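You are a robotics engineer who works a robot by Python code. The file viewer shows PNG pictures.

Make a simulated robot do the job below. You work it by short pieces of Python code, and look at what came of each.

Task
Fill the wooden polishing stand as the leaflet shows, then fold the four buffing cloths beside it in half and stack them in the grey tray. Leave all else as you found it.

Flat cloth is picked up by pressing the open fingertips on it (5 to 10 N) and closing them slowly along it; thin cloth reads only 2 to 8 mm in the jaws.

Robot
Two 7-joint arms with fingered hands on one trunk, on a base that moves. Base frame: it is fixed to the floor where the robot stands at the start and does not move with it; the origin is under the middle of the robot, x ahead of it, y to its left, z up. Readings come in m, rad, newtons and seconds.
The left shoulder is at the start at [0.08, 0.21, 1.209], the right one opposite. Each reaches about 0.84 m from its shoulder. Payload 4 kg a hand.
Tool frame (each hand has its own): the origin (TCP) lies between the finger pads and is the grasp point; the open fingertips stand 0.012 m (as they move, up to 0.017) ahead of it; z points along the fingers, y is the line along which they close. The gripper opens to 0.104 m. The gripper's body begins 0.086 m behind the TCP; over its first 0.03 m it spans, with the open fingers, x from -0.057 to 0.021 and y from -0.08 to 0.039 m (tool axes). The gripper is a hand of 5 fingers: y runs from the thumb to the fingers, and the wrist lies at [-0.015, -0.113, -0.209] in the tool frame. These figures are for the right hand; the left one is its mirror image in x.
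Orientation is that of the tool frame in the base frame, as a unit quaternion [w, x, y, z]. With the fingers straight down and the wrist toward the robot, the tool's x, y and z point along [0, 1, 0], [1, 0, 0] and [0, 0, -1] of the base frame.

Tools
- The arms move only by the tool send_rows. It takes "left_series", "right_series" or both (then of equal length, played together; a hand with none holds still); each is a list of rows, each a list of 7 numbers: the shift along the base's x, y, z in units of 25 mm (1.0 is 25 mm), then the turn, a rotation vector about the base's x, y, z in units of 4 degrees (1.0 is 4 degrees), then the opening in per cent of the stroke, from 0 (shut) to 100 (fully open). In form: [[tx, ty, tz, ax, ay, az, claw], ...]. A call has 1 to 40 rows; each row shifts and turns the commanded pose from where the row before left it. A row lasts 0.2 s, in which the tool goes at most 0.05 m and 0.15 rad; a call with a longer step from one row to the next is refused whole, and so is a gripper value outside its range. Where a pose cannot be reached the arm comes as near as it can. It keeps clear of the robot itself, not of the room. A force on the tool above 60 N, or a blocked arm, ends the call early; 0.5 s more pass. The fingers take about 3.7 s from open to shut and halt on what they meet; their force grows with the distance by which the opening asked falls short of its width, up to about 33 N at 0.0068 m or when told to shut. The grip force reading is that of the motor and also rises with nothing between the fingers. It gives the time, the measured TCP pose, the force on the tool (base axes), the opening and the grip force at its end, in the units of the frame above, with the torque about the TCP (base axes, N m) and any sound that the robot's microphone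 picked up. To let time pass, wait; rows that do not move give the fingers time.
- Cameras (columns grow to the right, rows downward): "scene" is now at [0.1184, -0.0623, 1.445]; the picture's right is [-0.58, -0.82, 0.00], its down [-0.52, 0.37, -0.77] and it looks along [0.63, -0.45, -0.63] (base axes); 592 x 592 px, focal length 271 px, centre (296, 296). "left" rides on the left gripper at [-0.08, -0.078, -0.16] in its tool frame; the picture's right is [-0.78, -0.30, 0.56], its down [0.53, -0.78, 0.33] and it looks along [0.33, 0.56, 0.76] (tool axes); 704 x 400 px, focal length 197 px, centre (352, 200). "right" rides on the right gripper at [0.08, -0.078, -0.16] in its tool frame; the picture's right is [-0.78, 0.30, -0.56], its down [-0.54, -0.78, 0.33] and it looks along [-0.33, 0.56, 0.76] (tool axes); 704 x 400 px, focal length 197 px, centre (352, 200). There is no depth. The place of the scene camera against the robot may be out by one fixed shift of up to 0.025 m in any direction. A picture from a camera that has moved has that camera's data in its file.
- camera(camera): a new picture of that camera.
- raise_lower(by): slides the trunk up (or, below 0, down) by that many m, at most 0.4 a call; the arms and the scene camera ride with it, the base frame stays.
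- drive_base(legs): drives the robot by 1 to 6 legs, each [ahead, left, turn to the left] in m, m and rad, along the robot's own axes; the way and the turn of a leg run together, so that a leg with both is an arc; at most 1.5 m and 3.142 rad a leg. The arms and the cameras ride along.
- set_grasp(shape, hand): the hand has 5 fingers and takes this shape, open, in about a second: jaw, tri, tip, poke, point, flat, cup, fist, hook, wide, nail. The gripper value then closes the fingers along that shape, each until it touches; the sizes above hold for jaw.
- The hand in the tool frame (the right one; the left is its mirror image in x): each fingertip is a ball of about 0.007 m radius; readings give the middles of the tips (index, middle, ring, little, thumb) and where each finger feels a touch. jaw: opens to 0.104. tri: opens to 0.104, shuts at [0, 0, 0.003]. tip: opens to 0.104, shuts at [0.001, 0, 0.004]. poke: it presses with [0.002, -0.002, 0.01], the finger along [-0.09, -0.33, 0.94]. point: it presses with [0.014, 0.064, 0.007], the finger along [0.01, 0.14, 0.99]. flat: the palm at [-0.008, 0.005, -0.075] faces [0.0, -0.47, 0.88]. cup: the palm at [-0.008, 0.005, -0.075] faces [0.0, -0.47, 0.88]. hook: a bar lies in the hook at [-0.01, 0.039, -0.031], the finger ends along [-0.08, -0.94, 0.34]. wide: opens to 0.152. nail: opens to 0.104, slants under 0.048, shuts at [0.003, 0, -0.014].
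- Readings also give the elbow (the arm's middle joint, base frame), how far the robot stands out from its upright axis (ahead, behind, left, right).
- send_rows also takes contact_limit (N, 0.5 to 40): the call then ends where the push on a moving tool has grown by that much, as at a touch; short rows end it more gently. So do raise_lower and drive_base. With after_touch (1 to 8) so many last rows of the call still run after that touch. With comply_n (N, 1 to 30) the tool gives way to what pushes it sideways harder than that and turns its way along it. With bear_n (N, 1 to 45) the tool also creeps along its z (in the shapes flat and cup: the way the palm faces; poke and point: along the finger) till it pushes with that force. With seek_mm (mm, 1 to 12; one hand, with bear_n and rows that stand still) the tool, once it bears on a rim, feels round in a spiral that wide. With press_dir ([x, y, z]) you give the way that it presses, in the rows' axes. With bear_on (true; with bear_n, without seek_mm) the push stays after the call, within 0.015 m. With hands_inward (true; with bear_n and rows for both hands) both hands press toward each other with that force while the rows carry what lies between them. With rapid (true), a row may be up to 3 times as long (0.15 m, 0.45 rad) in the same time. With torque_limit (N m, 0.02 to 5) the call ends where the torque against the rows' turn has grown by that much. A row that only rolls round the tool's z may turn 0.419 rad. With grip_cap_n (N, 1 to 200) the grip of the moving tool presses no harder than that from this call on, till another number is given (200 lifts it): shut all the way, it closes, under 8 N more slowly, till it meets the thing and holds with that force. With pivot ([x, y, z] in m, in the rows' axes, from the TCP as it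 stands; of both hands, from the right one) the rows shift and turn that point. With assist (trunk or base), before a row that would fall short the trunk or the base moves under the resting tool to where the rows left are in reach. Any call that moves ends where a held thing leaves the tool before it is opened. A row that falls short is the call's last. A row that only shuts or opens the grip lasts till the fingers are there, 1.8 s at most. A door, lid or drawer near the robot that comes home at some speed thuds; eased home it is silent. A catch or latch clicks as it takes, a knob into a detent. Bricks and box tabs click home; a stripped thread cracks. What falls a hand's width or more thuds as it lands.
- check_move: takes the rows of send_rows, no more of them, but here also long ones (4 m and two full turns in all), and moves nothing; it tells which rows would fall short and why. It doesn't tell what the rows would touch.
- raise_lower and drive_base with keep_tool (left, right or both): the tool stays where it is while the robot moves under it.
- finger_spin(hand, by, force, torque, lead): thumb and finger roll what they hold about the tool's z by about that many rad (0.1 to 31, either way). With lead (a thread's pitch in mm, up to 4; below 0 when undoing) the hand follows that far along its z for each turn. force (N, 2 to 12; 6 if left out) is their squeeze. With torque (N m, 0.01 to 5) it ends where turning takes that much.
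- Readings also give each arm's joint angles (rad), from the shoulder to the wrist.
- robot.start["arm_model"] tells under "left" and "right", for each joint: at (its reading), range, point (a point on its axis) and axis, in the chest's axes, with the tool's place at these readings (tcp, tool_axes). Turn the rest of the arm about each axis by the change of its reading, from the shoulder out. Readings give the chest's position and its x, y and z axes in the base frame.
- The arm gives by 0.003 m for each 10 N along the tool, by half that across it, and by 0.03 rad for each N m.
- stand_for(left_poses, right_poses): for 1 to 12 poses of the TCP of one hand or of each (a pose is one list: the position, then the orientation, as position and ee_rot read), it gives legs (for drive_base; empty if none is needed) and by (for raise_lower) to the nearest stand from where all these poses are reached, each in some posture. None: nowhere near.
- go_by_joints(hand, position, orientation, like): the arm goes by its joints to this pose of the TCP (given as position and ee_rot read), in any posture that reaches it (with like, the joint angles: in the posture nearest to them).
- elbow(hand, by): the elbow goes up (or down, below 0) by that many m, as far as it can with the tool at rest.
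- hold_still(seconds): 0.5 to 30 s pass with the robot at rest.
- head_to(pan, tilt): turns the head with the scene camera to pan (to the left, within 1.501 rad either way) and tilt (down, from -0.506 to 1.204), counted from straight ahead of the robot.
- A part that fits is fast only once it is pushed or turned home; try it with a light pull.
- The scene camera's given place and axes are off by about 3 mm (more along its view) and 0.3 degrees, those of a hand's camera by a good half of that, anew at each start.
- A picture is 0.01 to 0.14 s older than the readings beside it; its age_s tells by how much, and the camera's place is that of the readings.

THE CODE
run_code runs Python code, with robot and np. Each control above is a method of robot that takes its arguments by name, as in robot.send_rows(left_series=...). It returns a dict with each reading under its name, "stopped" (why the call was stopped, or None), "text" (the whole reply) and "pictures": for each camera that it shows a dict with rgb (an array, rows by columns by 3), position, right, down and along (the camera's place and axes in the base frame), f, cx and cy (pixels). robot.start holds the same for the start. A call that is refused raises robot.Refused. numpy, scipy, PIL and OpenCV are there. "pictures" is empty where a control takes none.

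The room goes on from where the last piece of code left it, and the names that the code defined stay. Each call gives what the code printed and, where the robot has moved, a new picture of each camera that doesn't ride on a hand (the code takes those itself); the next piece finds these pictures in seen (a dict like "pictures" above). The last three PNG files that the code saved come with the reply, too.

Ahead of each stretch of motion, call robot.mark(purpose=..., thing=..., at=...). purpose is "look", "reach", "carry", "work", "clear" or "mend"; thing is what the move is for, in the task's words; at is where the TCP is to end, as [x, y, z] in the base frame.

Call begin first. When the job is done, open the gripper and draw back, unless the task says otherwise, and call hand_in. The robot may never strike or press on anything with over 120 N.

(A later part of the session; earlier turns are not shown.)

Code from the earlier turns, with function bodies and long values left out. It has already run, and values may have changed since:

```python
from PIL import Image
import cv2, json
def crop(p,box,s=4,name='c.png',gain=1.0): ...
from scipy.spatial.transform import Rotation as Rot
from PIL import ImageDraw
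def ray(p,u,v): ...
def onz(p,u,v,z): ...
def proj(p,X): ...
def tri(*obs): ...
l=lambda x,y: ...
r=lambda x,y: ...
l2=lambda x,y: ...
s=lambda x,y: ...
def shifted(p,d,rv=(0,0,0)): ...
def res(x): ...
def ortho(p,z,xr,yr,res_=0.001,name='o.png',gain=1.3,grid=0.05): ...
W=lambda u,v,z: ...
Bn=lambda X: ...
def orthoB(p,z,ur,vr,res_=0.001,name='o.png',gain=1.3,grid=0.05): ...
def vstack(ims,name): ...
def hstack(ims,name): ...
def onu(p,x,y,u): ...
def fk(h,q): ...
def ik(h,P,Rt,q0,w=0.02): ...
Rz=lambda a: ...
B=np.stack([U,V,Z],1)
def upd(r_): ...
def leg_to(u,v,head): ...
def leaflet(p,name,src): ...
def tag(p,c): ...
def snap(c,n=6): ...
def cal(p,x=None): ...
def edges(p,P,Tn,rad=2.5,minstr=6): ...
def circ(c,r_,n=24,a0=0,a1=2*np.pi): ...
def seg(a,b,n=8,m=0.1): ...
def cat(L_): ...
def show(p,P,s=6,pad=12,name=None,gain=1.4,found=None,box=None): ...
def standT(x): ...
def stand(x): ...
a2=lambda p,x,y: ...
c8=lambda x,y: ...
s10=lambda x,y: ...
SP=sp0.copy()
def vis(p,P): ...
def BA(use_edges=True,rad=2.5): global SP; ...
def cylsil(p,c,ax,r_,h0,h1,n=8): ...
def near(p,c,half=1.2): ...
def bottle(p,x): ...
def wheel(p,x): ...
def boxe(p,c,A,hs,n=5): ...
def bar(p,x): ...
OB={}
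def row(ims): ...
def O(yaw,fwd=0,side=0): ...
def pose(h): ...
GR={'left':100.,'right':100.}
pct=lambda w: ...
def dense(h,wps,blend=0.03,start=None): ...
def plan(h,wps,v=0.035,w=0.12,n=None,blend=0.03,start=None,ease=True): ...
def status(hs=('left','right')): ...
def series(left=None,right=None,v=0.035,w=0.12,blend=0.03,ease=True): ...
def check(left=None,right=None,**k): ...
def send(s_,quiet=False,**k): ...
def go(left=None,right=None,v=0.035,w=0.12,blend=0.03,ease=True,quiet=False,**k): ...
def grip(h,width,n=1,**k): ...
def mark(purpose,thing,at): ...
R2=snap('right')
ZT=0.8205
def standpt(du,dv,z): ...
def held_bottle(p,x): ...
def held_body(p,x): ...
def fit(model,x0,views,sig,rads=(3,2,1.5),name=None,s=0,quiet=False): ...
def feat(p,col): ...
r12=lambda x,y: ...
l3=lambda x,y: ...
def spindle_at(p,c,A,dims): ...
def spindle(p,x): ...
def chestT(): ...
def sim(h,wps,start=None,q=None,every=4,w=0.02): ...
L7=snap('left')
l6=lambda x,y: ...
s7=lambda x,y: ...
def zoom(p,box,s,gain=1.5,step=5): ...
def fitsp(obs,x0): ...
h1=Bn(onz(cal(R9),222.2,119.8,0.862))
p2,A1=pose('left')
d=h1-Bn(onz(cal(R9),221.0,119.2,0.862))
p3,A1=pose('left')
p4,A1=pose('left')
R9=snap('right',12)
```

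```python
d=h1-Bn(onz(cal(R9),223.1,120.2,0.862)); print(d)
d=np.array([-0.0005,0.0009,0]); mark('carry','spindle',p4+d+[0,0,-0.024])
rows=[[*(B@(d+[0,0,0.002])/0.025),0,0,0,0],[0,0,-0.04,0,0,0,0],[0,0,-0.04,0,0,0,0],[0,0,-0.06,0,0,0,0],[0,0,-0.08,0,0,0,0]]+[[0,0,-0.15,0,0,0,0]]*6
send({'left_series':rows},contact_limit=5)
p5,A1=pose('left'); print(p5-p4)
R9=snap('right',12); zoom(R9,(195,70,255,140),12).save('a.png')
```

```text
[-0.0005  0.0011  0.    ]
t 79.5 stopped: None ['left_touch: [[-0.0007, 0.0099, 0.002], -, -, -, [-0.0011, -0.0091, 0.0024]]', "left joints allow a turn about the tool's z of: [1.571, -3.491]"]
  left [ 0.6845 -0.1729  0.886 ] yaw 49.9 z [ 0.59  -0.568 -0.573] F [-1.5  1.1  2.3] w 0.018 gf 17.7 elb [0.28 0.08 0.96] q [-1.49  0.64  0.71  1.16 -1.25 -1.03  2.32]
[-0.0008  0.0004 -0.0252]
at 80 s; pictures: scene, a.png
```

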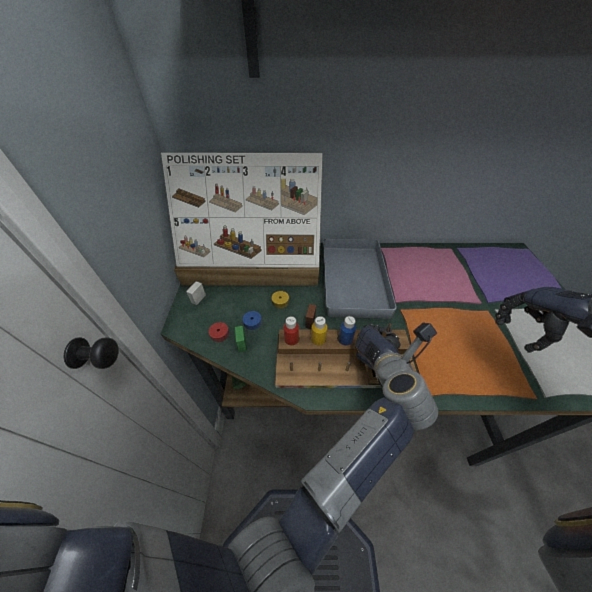

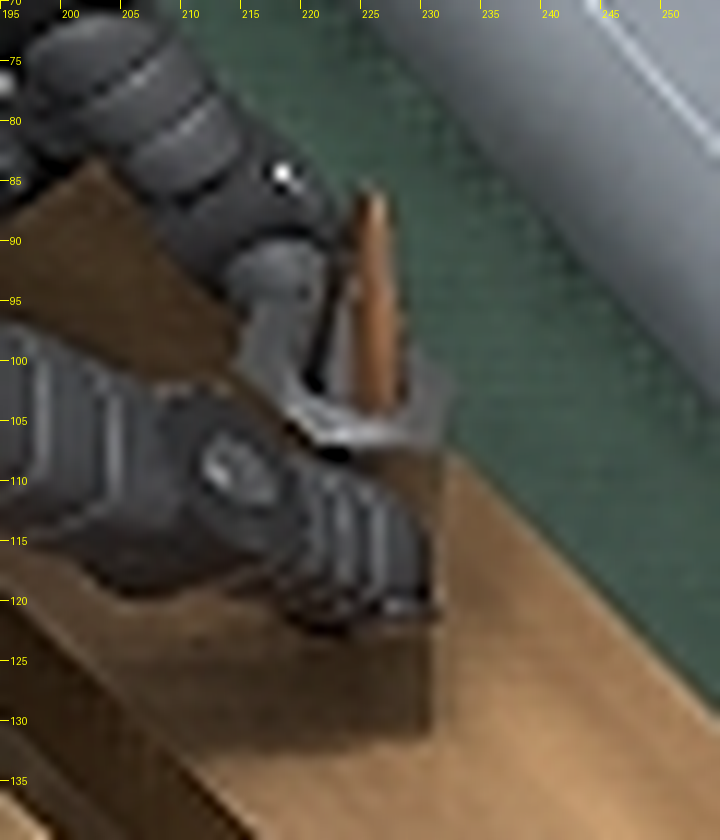

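```python
mark('clear','spindle',p5); grip('left',0.036)
def profile(p,h,name,xoff=0.0):
    P0,A=pose(h); ys=np.arange(-0.16,0.10,0.0003); zs=np.arange(-0.26,0.03,0.0003); Y,Zz=np.meshgrid(ys,zs)
    P=(np.stack([np.full_like(Y,xoff),Y,Zz],-1).reshape(-1,3)@A.T+P0)@B.T; uv=proj(cal(p),P).reshape(*Y.shape,2).astype(np.float32)-0.5
    im=Image.fromarray(np.clip(cv2.remap(p['rgb'],uv[...,0],uv[...,1],cv2.INTER_CUBIC)*1.7,0,255).astype(np.uint8)); d=ImageDraw.Draw(im,'RGBA')
    for y in np.arange(-0.16,0.1,0.02): d.line([((y+0.16)/0.0003,0),((y+0.16)/0.0003,im.height)],fill=(255,255,255,70)); d.text(((y+0.16)/0.0003+2,2),f'{y:.2f}',fill=(255,255,0))
    for z in np.arange(-0.26,0.03,0.02): d.line([(0,(z+0.26)/0.0003),(im.width,(z+0.26)/0.0003)],fill=(255,255,255,70)); d.text((2,(z+0.26)/0.0003),f'{z:.2f}',fill=(255,255,0))
    im.save(name)
S9=snap('scene'); profile(S9,'right','a.png'); R9=snap('right'); crop(R9,(0,0,352,200),4,'r.png',1.3)
```

```text
t 81.0 stopped: None ['left_mean force: [-0.99, 1.53, 2.11]', 'right_mean force: [0.99, 1.2, -2.41]', "left joints allow a turn about the tool's z of: [1.571, -3.491]"]
  left [ 0.6843 -0.1726  0.885 ] yaw 49.9 z [ 0.59  -0.568 -0.573] F [-1.1  1.3  1.7] w 0.0362 gf 0.1 elb [0.28 0.08 0.96] q [-1.49  0.64  0.71  1.16 -1.25 -1.03  2.32]
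at 81 s; pictures: scene, a.png, r.png
```

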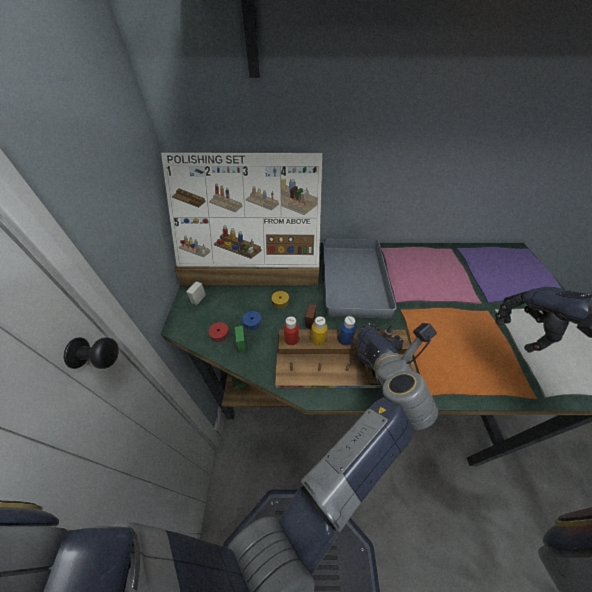

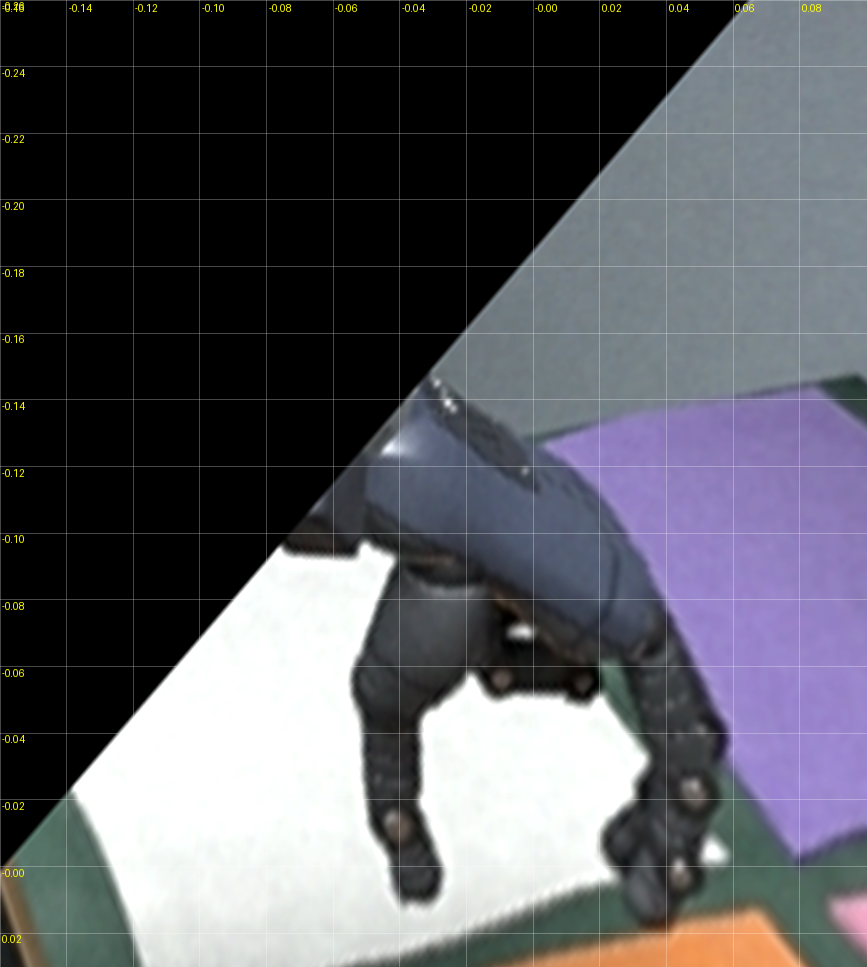

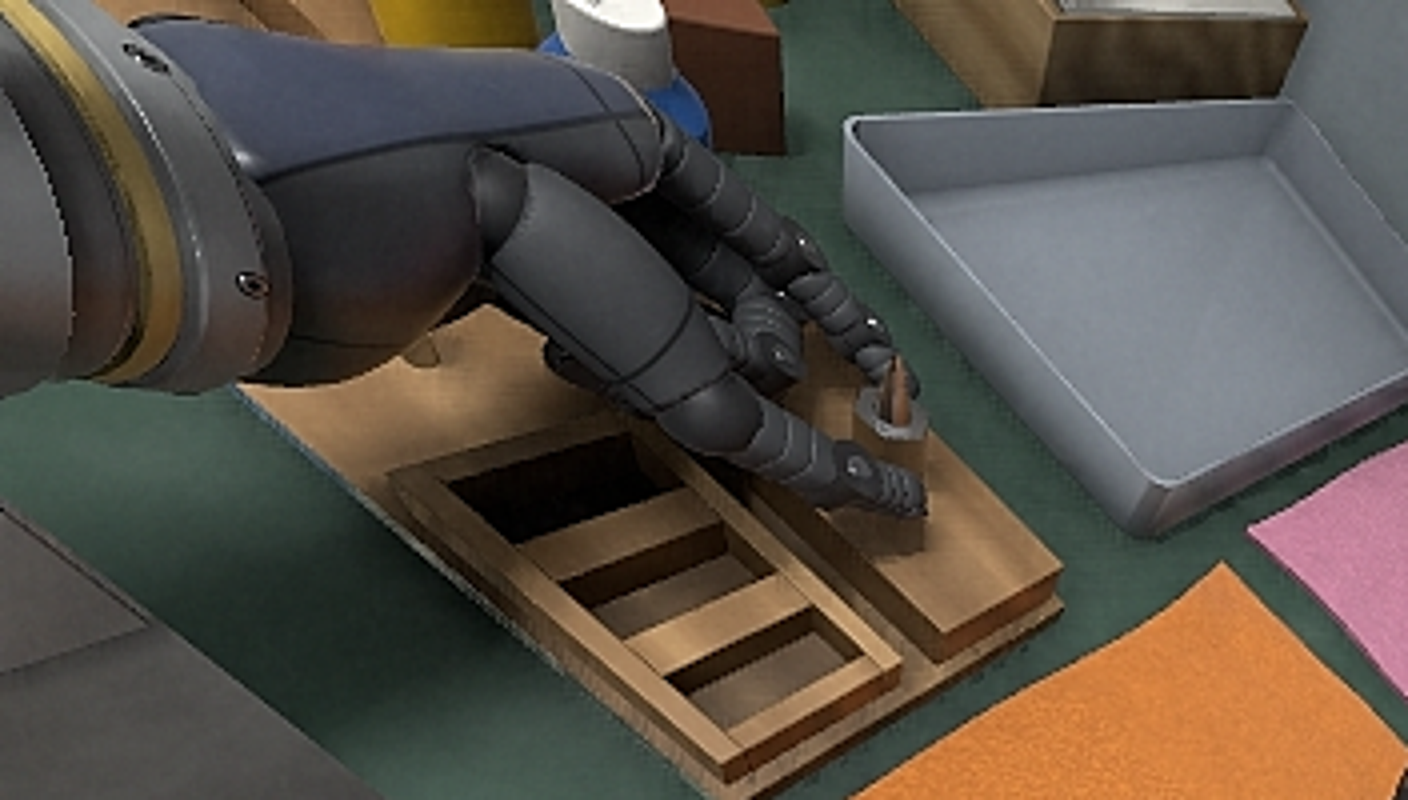

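```python
p1,A1=pose('left'); wb=np.array([0.8519,0.3389,0.862]); WY=np.degrees(OB['white_bar'][3])+90
wp=[(p1+[-0.012,0.01,0.05],),((0.69,-0.10,1.02),O(52,0,-35)),((0.80,0.27,0.99),O(WY)),(wb+[-0.004,-0.003,0.07],),(wb+[0,0,0.028],)]
mark('reach','white bar',wb+[0,0,0.028]); go(left=wp,v=0.038,blend=0.04)
bb=np.array([0.7647,0.0052,0.862]); BY=np.degrees(OB['brown_bar'][3])
mark('reach','brown bar',bb+[0,0,0.03]); upd(robot.set_grasp(shape='tip',hand='right')); GR['right']=100.
wp=[(bb+[0.004,-0.02,0.125],O(BY),0.056),(bb+[0,0,0.09],),(bb+[0,0,0.03],)]
r_=check(right=wp)
if 'every row' in r_['text']: go(right=wp,v=0.035,blend=0.03)
L6=snap('left'); R6=snap('right')
sgb=[0.003,0.003,0.0005,0.1,0.001,0.001,0.0005]
xw,i1=fit(bar,[0.8519,0.3389,ZT,-0.439,0.044,0.019,0.05],[L6],sgb); xw2,i2=fit(bar,[0.8519,0.3389,ZT,-0.439,0.044,0.019,0.05],[L6,L7,R2],sgb)
xb,i3=fit(bar,[0.7647,0.0052,ZT,-0.22,0.044,0.019,0.05],[R6],sgb); hstack(i1+i3,'a.png')
crop(R6,(180,120,480,380),3,'r.png',1.4); crop(L6,(224,120,524,380),3,'l.png',1.4)
```

```text
t 85.5 stopped: None ["left joints allow a turn about the tool's z of: [2.269, -0.698]"]
  left [0.8522 0.3399 0.8902] yaw 64.6 z [ 0.004 -0.    -1.   ] F [ 0.2 -0.4  0.2] w 0.0364 gf 0.1 elb [0.51 0.14 1.05] q [-0.38  1.05  0.9   0.91 -1.24 -1.25  0.88]
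16 rows: every row is in reach
right fingertips at the last pose, as now bent (base frame): [[0.783, -0.249, 0.89], [0.724, -0.227, 0.936], [0.713, -0.239, 0.948], [0.707, -0.248, 0.954], [0.681, -0.192, 0.89]]
t 90.1 stopped: None ["right joints allow a turn about the tool's z of: [1.745, -2.618]"]
  right [0.7641 0.0069 0.8914] yaw -12.6 z [-0.001 -0.001 -1.   ] F [-0.5  0.   1.1] w 0.0558 gf 0.0 elb [ 0.49 -0.22  1.01] q [ 0.17  0.87 -1.08  1.43  0.18 -1.56  1.1 ]
[ 0.8507  0.3377  0.8206 -0.4233  0.0444  0.0196  0.0505] med 0.12
[ 0.8506  0.3378  0.8205 -0.4231  0.0444  0.0198  0.0501] med 0.14
[ 0.7641  0.0053  0.8205 -0.2291  0.0439  0.0191  0.05  ] med 0.07
at 90 s; pictures: scene, a.png, r.png, l.png
```

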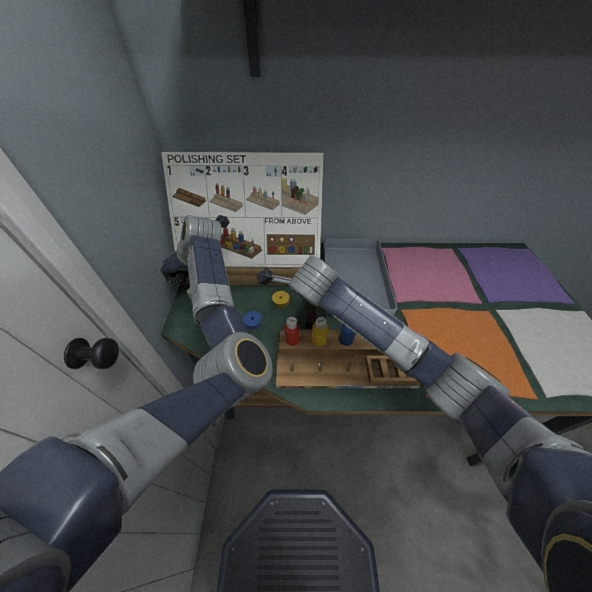

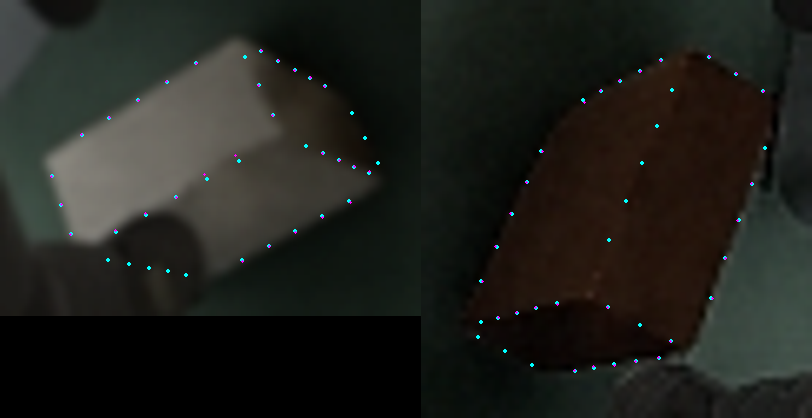

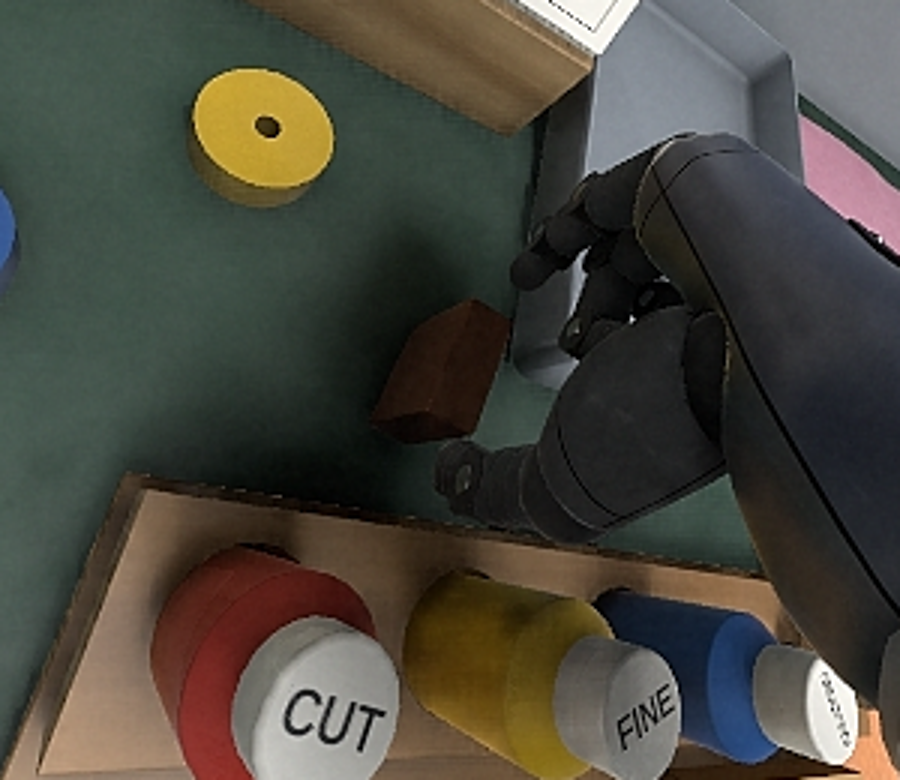

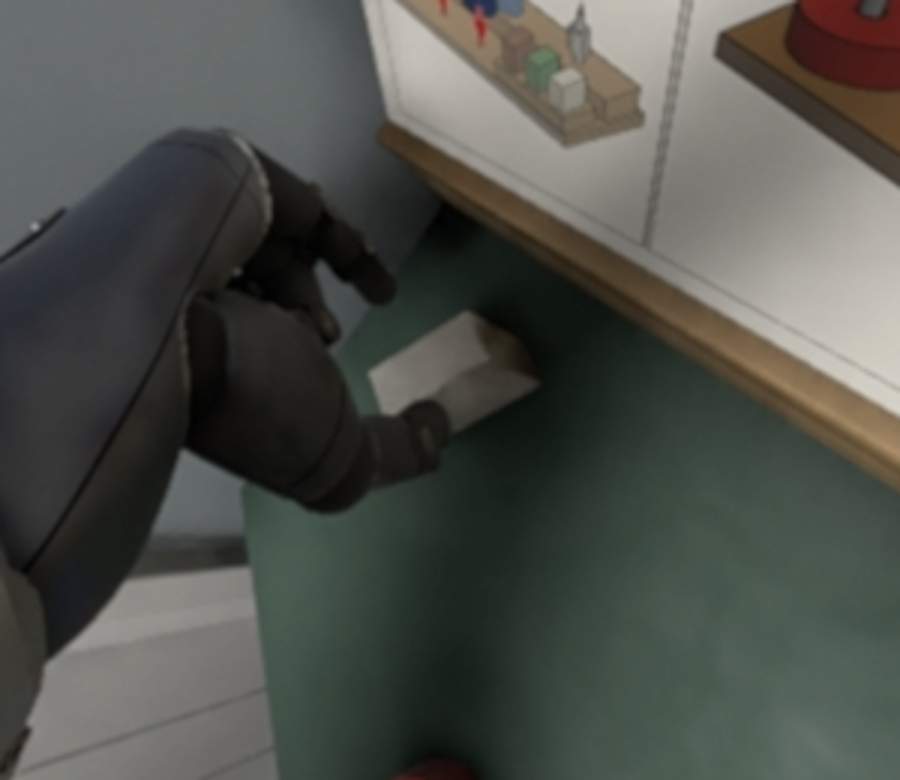

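```python
mark('reach','brown bar and white bar',(0.7641,0.0053,0.862))
go(left=[((0.8508,0.338,0.862),O(65.7),0.031)],right=[((0.7645,0.0053,0.862),O(-13.1))],v=0.015)
send({'left_series':[[0,0,0,0,0,0,0]]*2,'right_series':[[0,0,0,0,0,0,0]]*2},grip_cap_n=14)
L6=snap('left'); R6=snap('right')
def barq(p,x):
    u,v,z,yaw,pit,rol=x; return boxe(p,W(u,v,z),B@Rot.from_euler('ZYX',[yaw,pit,rol]).as_matrix(),np.array([0.022,0.0096,0.025]))
def handmask(p):
    m=np.array([(700,400),(470,400),(424,290),(372,303),(325,292),(320,262),(345,255),(365,258),(372,236),(385,225),(342,225),(342,208),(400,160),(704,200)],float)
    return p
sq=[0.002,0.002,0.0003,0.06,0.02,0.02]
xw,i1=fit(barq,[0.8506,0.3378,ZT+0.025,-0.423,0,0],[L6],sq); xb,i3=fit(barq,[0.7641,0.0053,ZT+0.025,-0.229,0,0],[R6],sq); hstack(i1+i3,'a.png')
```

```text
t 91.9 stopped: None ["left joints allow a turn about the tool's z of: [2.269, -0.524]", "right joints allow a turn about the tool's z of: [1.571, -2.443]"]
  left [0.8513 0.3369 0.8624] yaw 65.6 z [ 0.002  0.002 -1.   ] F [-0.5  0.2  1.2] w 0.0315 gf 0.0 elb [0.5  0.15 1.04] q [-0.37  1.02  0.9   0.86 -1.24 -1.22  0.96]
  right [0.7648 0.0051 0.8629] yaw -13.1 z [-0.001 -0.001 -1.   ] F [-0.5  1.2  0.3] w 0.0558 gf 0.1 elb [ 0.48 -0.22  1.  ] q [ 0.18  0.82 -1.09  1.39  0.14 -1.5   1.11]
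t 93.6 stopped: None ['left_mean force: [-0.29, 0.58, 1.29]', 'left_touch: [[-0.0013, 0.0096, 0.0034], -, -, -, [-0.0006, -0.0107, 0.0031]]', 'right_mean force: [-0.07, 1.26, 0.22]', 'right_touch: [[-0.0015, 0.0219, 0.0039], -, -, -, [0.0001, -0.0228, 0.0036]]', "left joints allow a turn about the tool's z of: [2.269, -0.524]", "right joints allow a turn about the tool's z of: [1.571, -2.443]"]
  left [0.851  0.3368 0.862 ] yaw 65.9 z [ 0.     0.002 -1.   ] F [-0.6  0.7  1.2] w 0.0167 gf 14.3 elb [0.5  0.15 1.04] q [-0.37  1.02  0.9   0.86 -1.25 -1.23  0.96]
  right [0.7649 0.0051 0.8627] yaw -13.1 z [-0.001 -0.001 -1.   ] F [-0.5  1.2  0.1] w 0.0388 gf 14.2 elb [ 0.48 -0.22  1.  ] q [ 0.18  0.82 -1.09  1.39  0.14 -1.5   1.11]
[ 0.8505  0.3361  0.8455 -0.4238  0.0034 -0.0185] med 0.13
[ 0.7633  0.0047  0.8455 -0.2441 -0.0009 -0.0041] med 0.09
at 94 s; pictures: scene, a.png
```

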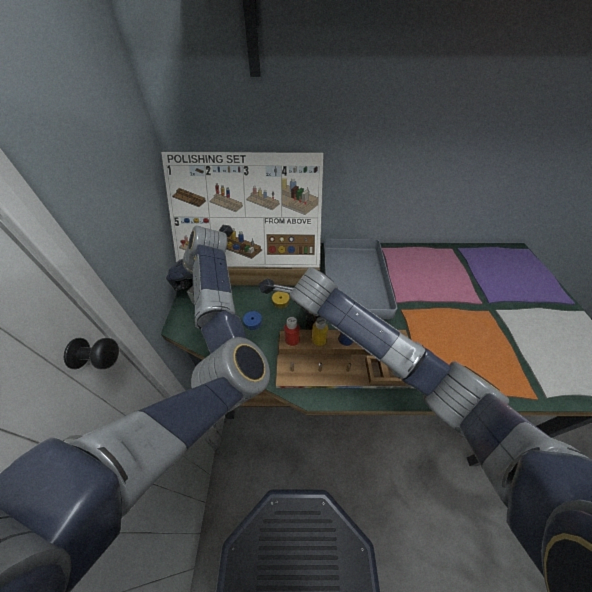

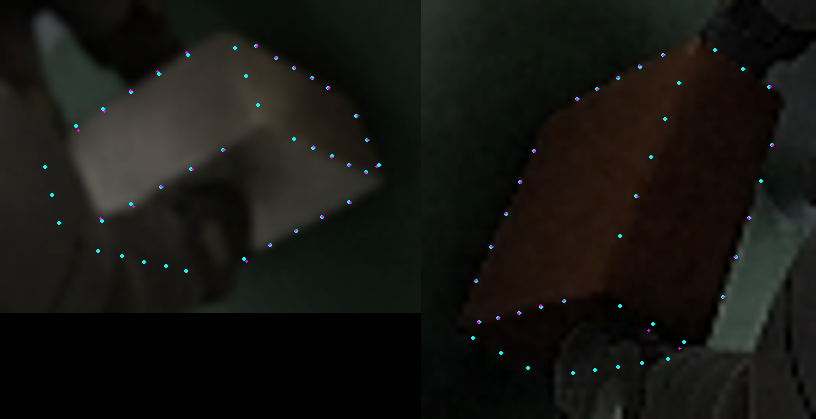

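```python
def barR(x): return Rot.from_euler('ZYX',x[3:6]).as_matrix()
def rel(h,x):
    p,A=pose(h); return A.T@(np.array(x[:3])-p),A.T@barR(x)
def barx(h,rl):
    p,A=pose(h); return np.r_[p+A@rl[0],Rot.from_matrix(A@rl[1]).as_euler('ZYX')]
def tcp_for(rl,c,Rb):
    A=Rb@rl[1].T; return c-A@rl[0],A
SLOT=[standpt(SP[13],SP[14]-i*SP[15],0.8555) for i in range(3)]; print(SLOT); SR=Rz(np.degrees(SP[2]))
rb=rel('right',xb); rw=rel('left',xw)
tg,A1=tcp_for(rb,SLOT[0]+[0,0,0.025+0.004],SR); p0,_=pose('right'); pl,_=pose('left')
wr=[(p0+[0.003,0,0.135],),(tg+[0,0,0.095],A1),(tg,)]; wl=[(pl+[-0.003,-0.002,0.06],),((0.775,0.27,0.99),O(15))]
r_=check(right=wr,left=wl,blend=0.035)
if 'every row' in r_['text']:
    mark('carry','brown bar',tg); go(right=wr,left=wl,v=0.033,blend=0.035)
    R6=snap('right'); S6=snap('scene'); x0=barx('right',rb); print(x0)
    xb,i3=fit(barq,x0,[R6],sq,rads=(2,1.5,1.2)); hstack(i3,'a.png'); print(SLOT[0]-xb[:3])
    show(cal(R6),stand(SP)[0],6,box=(270,160,440,310),name='r.png')
```

```text
[array([ 0.6107, -0.1404,  0.8555]), array([ 0.6106, -0.1765,  0.8555]), array([ 0.6105, -0.2126,  0.8555])]
14 rows: every row is in reach
left fingertips at the last pose, as now bent (base frame): [[0.834, 0.026, 0.986], [0.818, 0.037, 1.044], [0.814, 0.052, 1.052], [0.814, 0.064, 1.058], [0.805, 0.027, 0.988]]
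right fingertips at the last pose, as now bent (base frame): [[0.568, -0.324, 0.897], [0.538, -0.324, 0.956], [0.529, -0.338, 0.964], [0.525, -0.348, 0.969], [0.516, -0.308, 0.898]]
t 97.1 stopped: None ['left_touch: [[-0.0009, 0.0101, 0.0047], -, -, -, [-0.0006, -0.0101, 0.002]]', 'right_touch: [[-0.0005, 0.0219, 0.0036], -, -, -, [0.0, -0.0236, 0.0031]]', "left joints allow a turn about the tool's z of: [2.443, -2.094]", "right joints allow a turn about the tool's z of: [0.698, -4.014]"]
  left [0.774  0.2698 0.9903] yaw 14.9 z [ 0.  0. -1.] F [ 0.2 -1.4 -1.7] w 0.0167 gf 14.1 elb [0.46 0.1  1.03] q [-0.62  0.98  0.94  1.63 -0.69 -1.51 -0.31]
  right [ 0.6124 -0.1405  0.9019] yaw 0.8 z [-0.004  0.008 -1.   ] F [ 0.3 -1.9 -0.2] w 0.0388 gf 14.0 elb [ 0.29 -0.27  0.93] q [ 1.25  0.35 -1.46  2.18  0.17 -1.58  0.36]
[ 0.6109 -0.141   0.8847 -0.0015  0.0023  0.0056]
[ 0.6112 -0.1411  0.8847  0.0035  0.0273  0.011 ] med 0.09
[-0.0005  0.0007 -0.0292]
at 97 s; pictures: scene, a.png, r.png
```

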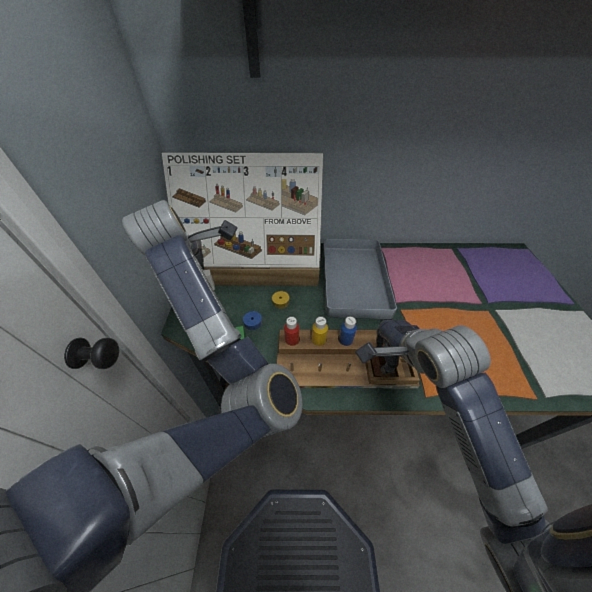

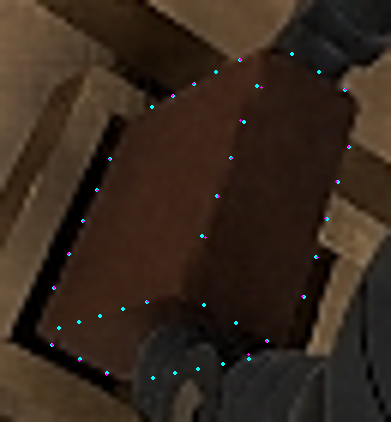

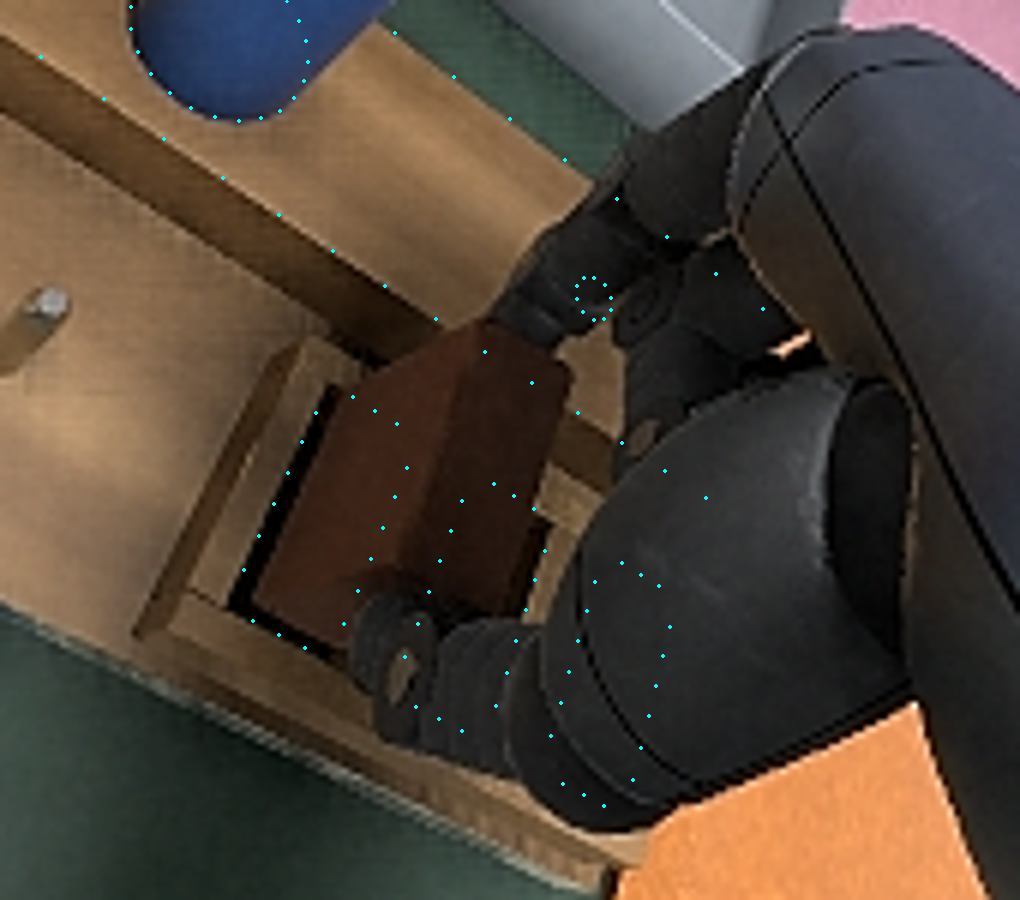

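```python
def insert_bar(h,x,slot,name,openw,ds=(0,0,0)):
    rl=rel(h,x); c=slot+ds
    t1,A1=tcp_for(rl,c+[0,0,0.025+0.002],SR); t2,_=tcp_for(rl,np.r_[c[:2],0.8366+0.025-0.002],SR)
    mark('carry',name,t2)
    go(**{h:[(t1,A1),(t2,)]},v=0.004,w=0.03,blend=0.0005,ease=False,contact_limit=5)
    left_=pose(h)[0][2]-t2[2]-0.002; print('above floor',left_)
    if left_<0.003: mark('clear',name,t2); grip(h,openw); return True
    return False
xb2=xb.copy(); xb2[4]*=0.6
insert_bar('right',xb2,SLOT[0],'brown bar',0.054)
R6=snap('right'); show(cal(R6),stand(SP)[0][:1],6,box=(270,160,440,310),name='r.png');
```

```text
t 99.3 stopped: stopped in row 7 (right hand): the force on the tool changed by as much as was asked; the commanded pose now lies on the row's line, as far along as the tool got ['left_touch: [[-0.001, 0.01, 0.0042], -, -, -, [-0.001, -0.0099, 0.0022]]', 'right_touch: [[-0.0014, 0.0225, 0.0046], -, -, -, [-0.0004, -0.023, 0.003]]', "right joints allow a turn about the tool's z of: [0.873, -4.014]", "stopped in row 7 (right hand): the force on the tool changed by as much as was asked; the commanded pose now lies on the row's line, as far along as the tool got"]
  right [ 0.6119 -0.1396  0.8791] yaw 0.3 z [ 0.018 -0.006 -1.   ] F [-0.4 -0.2  0.7] w 0.0379 gf 14.3 elb [ 0.26 -0.26  0.92] q [ 1.49  0.28 -1.72  2.16  0.08 -1.47  0.34]
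above floor 0.00030321035806269055
t 100.8 stopped: None ['left_mean force: [-0.01, -1.81, -1.54]', 'left_touch: [[-0.0011, 0.0105, 0.0037], -, -, -, [-0.0012, -0.0101, 0.002]]', 'right_mean force: [-0.09, 0.42, 0.66]', "right joints allow a turn about the tool's z of: [0.873, -4.014]"]
  right [ 0.6111 -0.1398  0.8787] yaw 0.3 z [ 0.018 -0.006 -1.   ] F [-0.1  0.5  0.6] w 0.0539 gf 0.1 elb [ 0.26 -0.26  0.92] q [ 1.51  0.29 -1.73  2.16  0.08 -1.46  0.34]
at 101 s; pictures: scene, r.png
```

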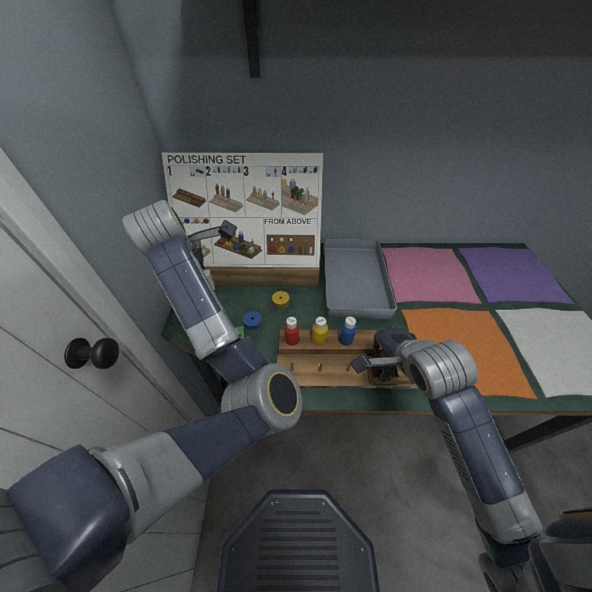

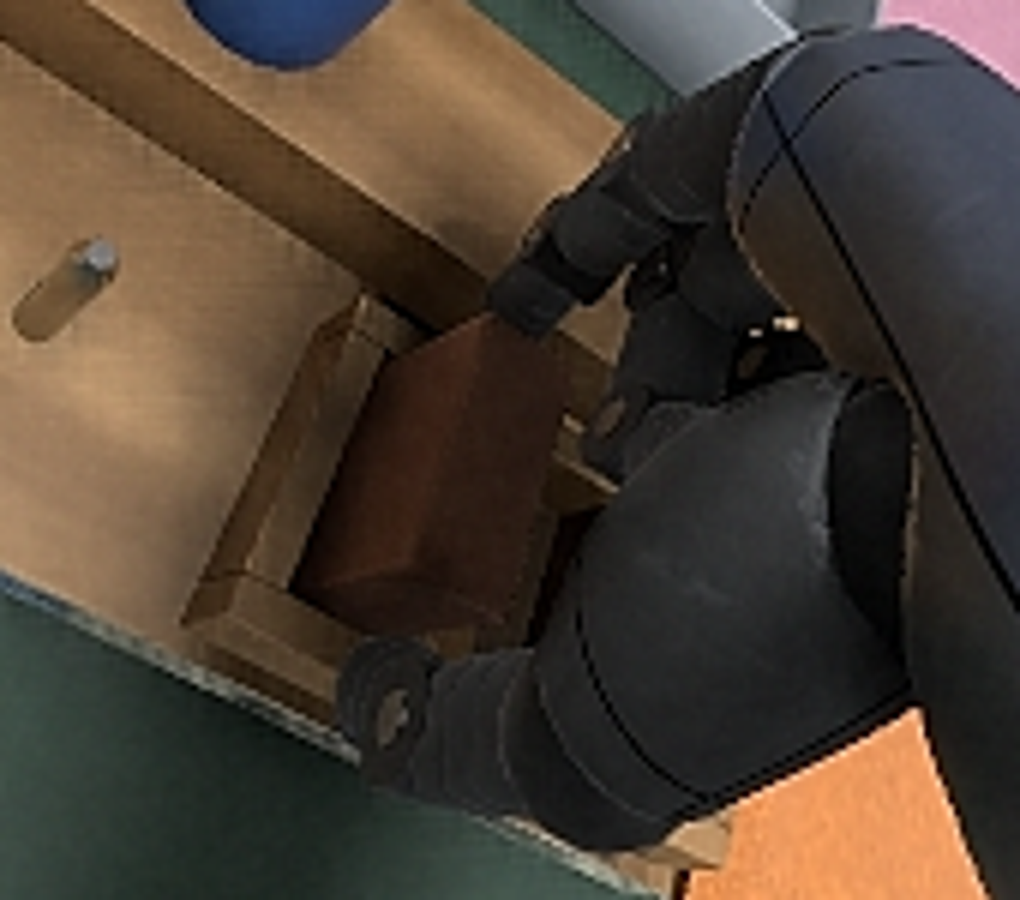

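```python
L6=snap('left'); xw,_=fit(barq,barx('left',rw),[L6],sq,rads=(2,1.5,1.2)); print(barx('left',rw)); rw=rel('left',xw)
p0,_=pose('right'); SRw=SR@Rz(180)
tg,A1=tcp_for(rw,SLOT[2]+[0,0,0.025+0.004],SRw); print(tg,A1)
mark('clear','brown bar',(0.62,-0.42,0.985)); 
wr=[(p0+[0,0,0.08],),((0.62,-0.42,0.985),O(15))]; wl=[((0.70,0.10,1.015),O(-30))]
go(right=wr,left=wl,v=0.035,blend=0.035)
wl=[(tg+[0,0.01,0.10],A1),(tg,)]
r_=check(left=wl,blend=0.04)
if 'every row' in r_['text']:
    mark('carry','white bar',tg); go(left=wl,v=0.033,w=0.13,blend=0.04)
    R6=snap('right'); L6=snap('left'); x0=barx('left',rw); print(x0)
    for vs in ([L6],[R6],[R6,L6]):
        xw,i3=fit(barq,x0,vs,sq,rads=(2,1.5,1.2)); print(SLOT[2]-(xw[:3]-0.025*barR(xw)[:,2]))
    hstack(i3,'a.png')
    show(cal(R6),stand(SP)[0],6,box=(110,40,290,200),name='r.png'); show(cal(L6),stand(SP)[0],6,box=(290,160,460,310),name='l.png')
```

```text
[ 0.7742  0.2698  0.9741 -1.2933 -0.0037 -0.0338] med 0.14
[ 0.7733  0.2699  0.974  -1.315   0.0026 -0.0232]
[ 0.6106 -0.212   0.9009] [[ 0.9998 -0.0202  0.0037]
 [-0.0201 -0.9993 -0.031 ]
 [ 0.0043  0.0309 -0.9995]]
t 104.4 stopped: None ['left_touch: [[-0.0008, 0.0098, 0.0042], -, -, -, [-0.0009, -0.0104, 0.0021]]', "left joints allow a turn about the tool's z of: [2.618, -3.316]", "right joints allow a turn about the tool's z of: [1.571, -2.618]"]
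  left [0.7001 0.1003 1.0147] yaw -30.0 z [-0.002 -0.004 -1.   ] F [-0.9 -2.1  0. ] w 0.0165 gf 14.2 elb [0.42 0.06 1.02] q [-0.88  0.94  0.87  1.8  -0.39 -1.83 -0.71]
  right [ 0.6202 -0.4202  0.9852] yaw 15.0 z [-0.002  0.001 -1.   ] F [ 0.6  1.1 -1.4] w 0.0541 gf 0.0 elb [ 0.29 -0.39  1.  ] q [ 1.43  0.86 -0.76  1.65  1.09 -1.67 -0.51]
14 rows: every row is in reach
left fingertips at the last pose, as now bent (base frame): [[0.514, -0.397, 0.898], [0.528, -0.382, 0.96], [0.545, -0.386, 0.966], [0.557, -0.388, 0.972], [0.524, -0.369, 0.899]]
t 107.6 stopped: None ['left_touch: [[-0.0012, 0.0099, 0.0044], -, -, -, [-0.0006, -0.0098, 0.0023]]', "left joints allow a turn about the tool's z of: [0.873, -2.443]"]
  left [ 0.6104 -0.2115  0.9002] yaw -91.2 z [ 0.003 -0.036 -0.999] F [-1.2 -0.2  1.2] w 0.0165 gf 13.9 elb [0.36 0.03 1.02] q [-1.14  0.95  0.77  1.06 -0.02 -1.48 -1.08]
[ 0.6103 -0.212   0.8838  3.138  -0.0006  0.005 ]
[ 0.6118 -0.2125  0.8838  3.0941 -0.0014  0.01  ] med 0.1
[-0.0012  0.0002 -0.0033]
[ 0.6116 -0.2135  0.8838  3.1006  0.0006  0.0136] med 0.12
[-0.0011  0.0013 -0.0033]
[ 0.6119 -0.213   0.8833  3.0868 -0.0008  0.0136] med 0.15
[-0.0014  0.0008 -0.0028]
at 108 s; pictures: scene, a.png, r.png, l.png
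```

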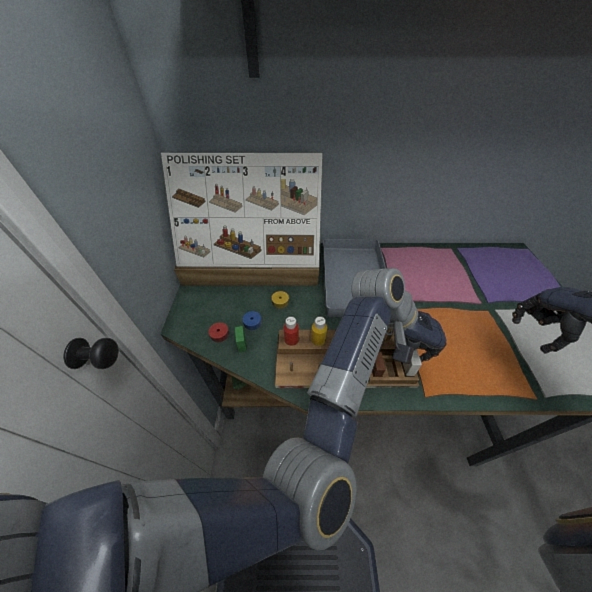

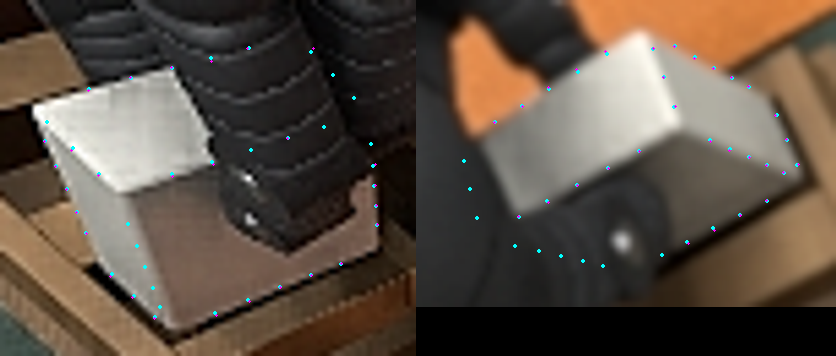

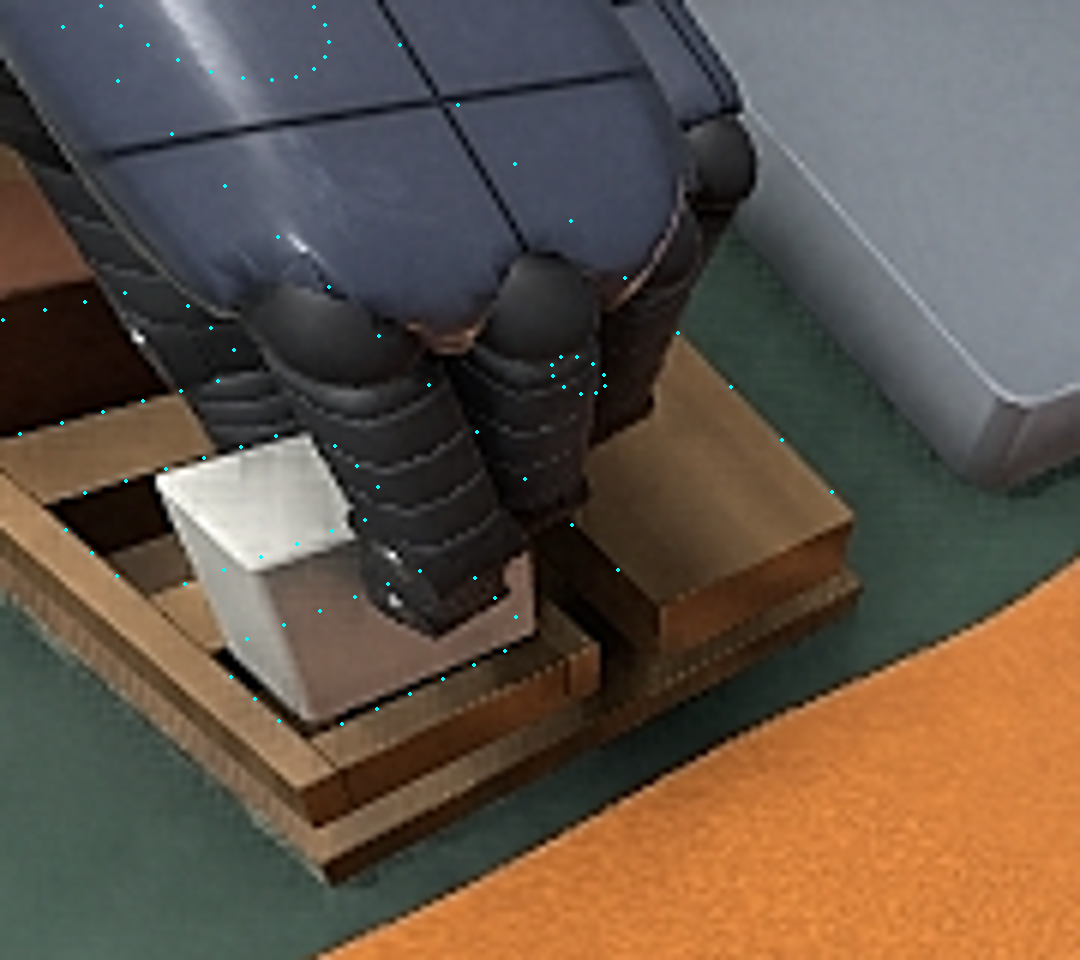

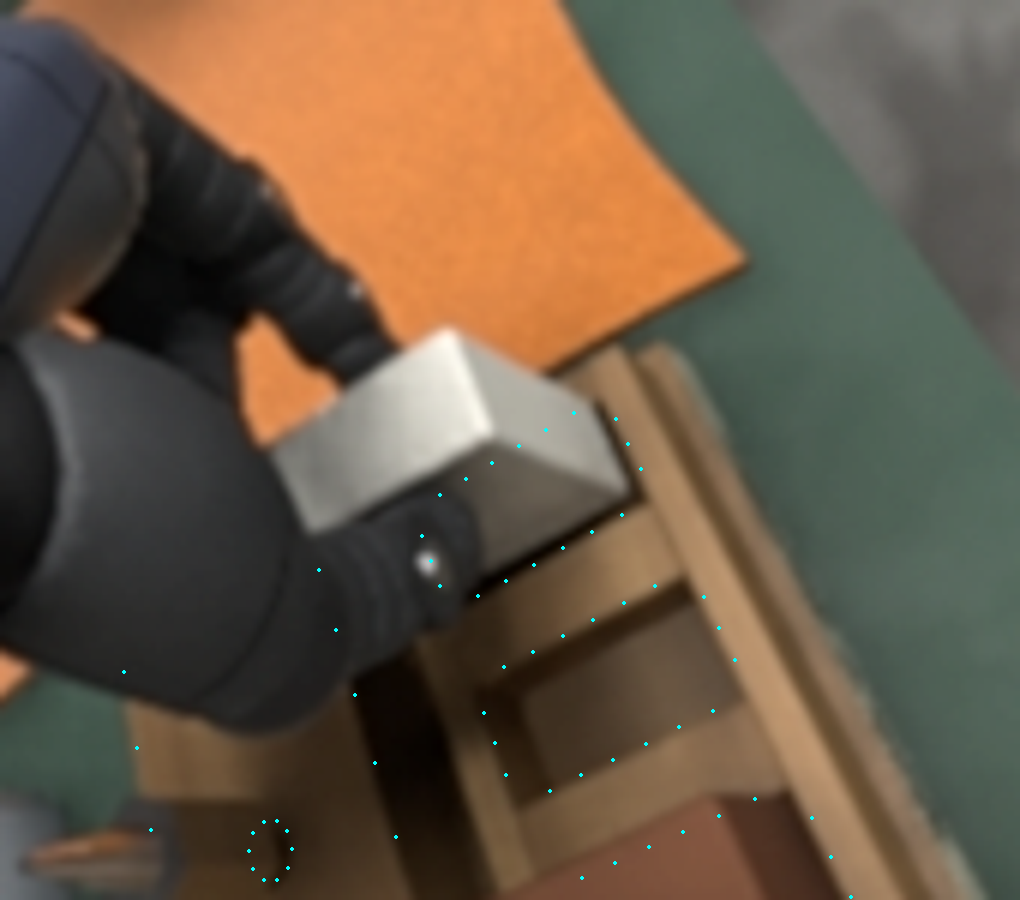

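```python
def insert_bar(h,x,slot,name,openw,SR_=SR):
    rl=rel(h,x); c=slot
    t1,A1=tcp_for(rl,c+[0,0,0.025+0.002],SR_); t2,_=tcp_for(rl,np.r_[c[:2],0.8366+0.025-0.002],SR_)
    mark('carry',name,t2)
    go(**{h:[(t1,A1),(t2,)]},v=0.004,w=0.03,blend=0.0005,ease=False,contact_limit=5)
    left_=pose(h)[0][2]-t2[2]-0.002; print('above floor',left_)
    if left_<0.003: mark('clear',name,t2); grip(h,openw); return True
    return False
insert_bar('left',np.array([0.6112,-0.2130,0.8838,3.096,0,0.008]),SLOT[2],'white bar',0.032,SRw)
R6=snap('right'); crop(R6,(110,40,290,200),6,'r.png',1.4)
```

```text
t 109.5 stopped: None ['left_touch: [[-0.0011, 0.01, 0.004], -, -, -, [-0.0015, -0.0099, 0.0022]]', "left joints allow a turn about the tool's z of: [0.873, -2.269]"]
  left [ 0.61   -0.2114  0.8781] yaw -88.5 z [ 0.008 -0.025 -1.   ] F [-0.8 -0.6  1.8] w 0.0165 gf 14.4 elb [0.36 0.04 1.01] q [-1.16  0.91  0.77  1.05 -0.02 -1.4  -1.05]
above floor 8.843256025859066e-05
t 111.0 stopped: None ['left_mean force: [-0.63, -0.56, 1.26]', 'right_mean force: [0.38, -0.49, -0.8]', "left joints allow a turn about the tool's z of: [0.873, -2.269]"]
  left [ 0.6099 -0.2113  0.8762] yaw -88.5 z [ 0.008 -0.025 -1.   ] F [-0.3 -0.9  0.4] w 0.0316 gf 0.0 elb [0.36 0.04 1.01] q [-1.16  0.91  0.77  1.05 -0.02 -1.4  -1.05]
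at 111 s; pictures: scene, r.png
```

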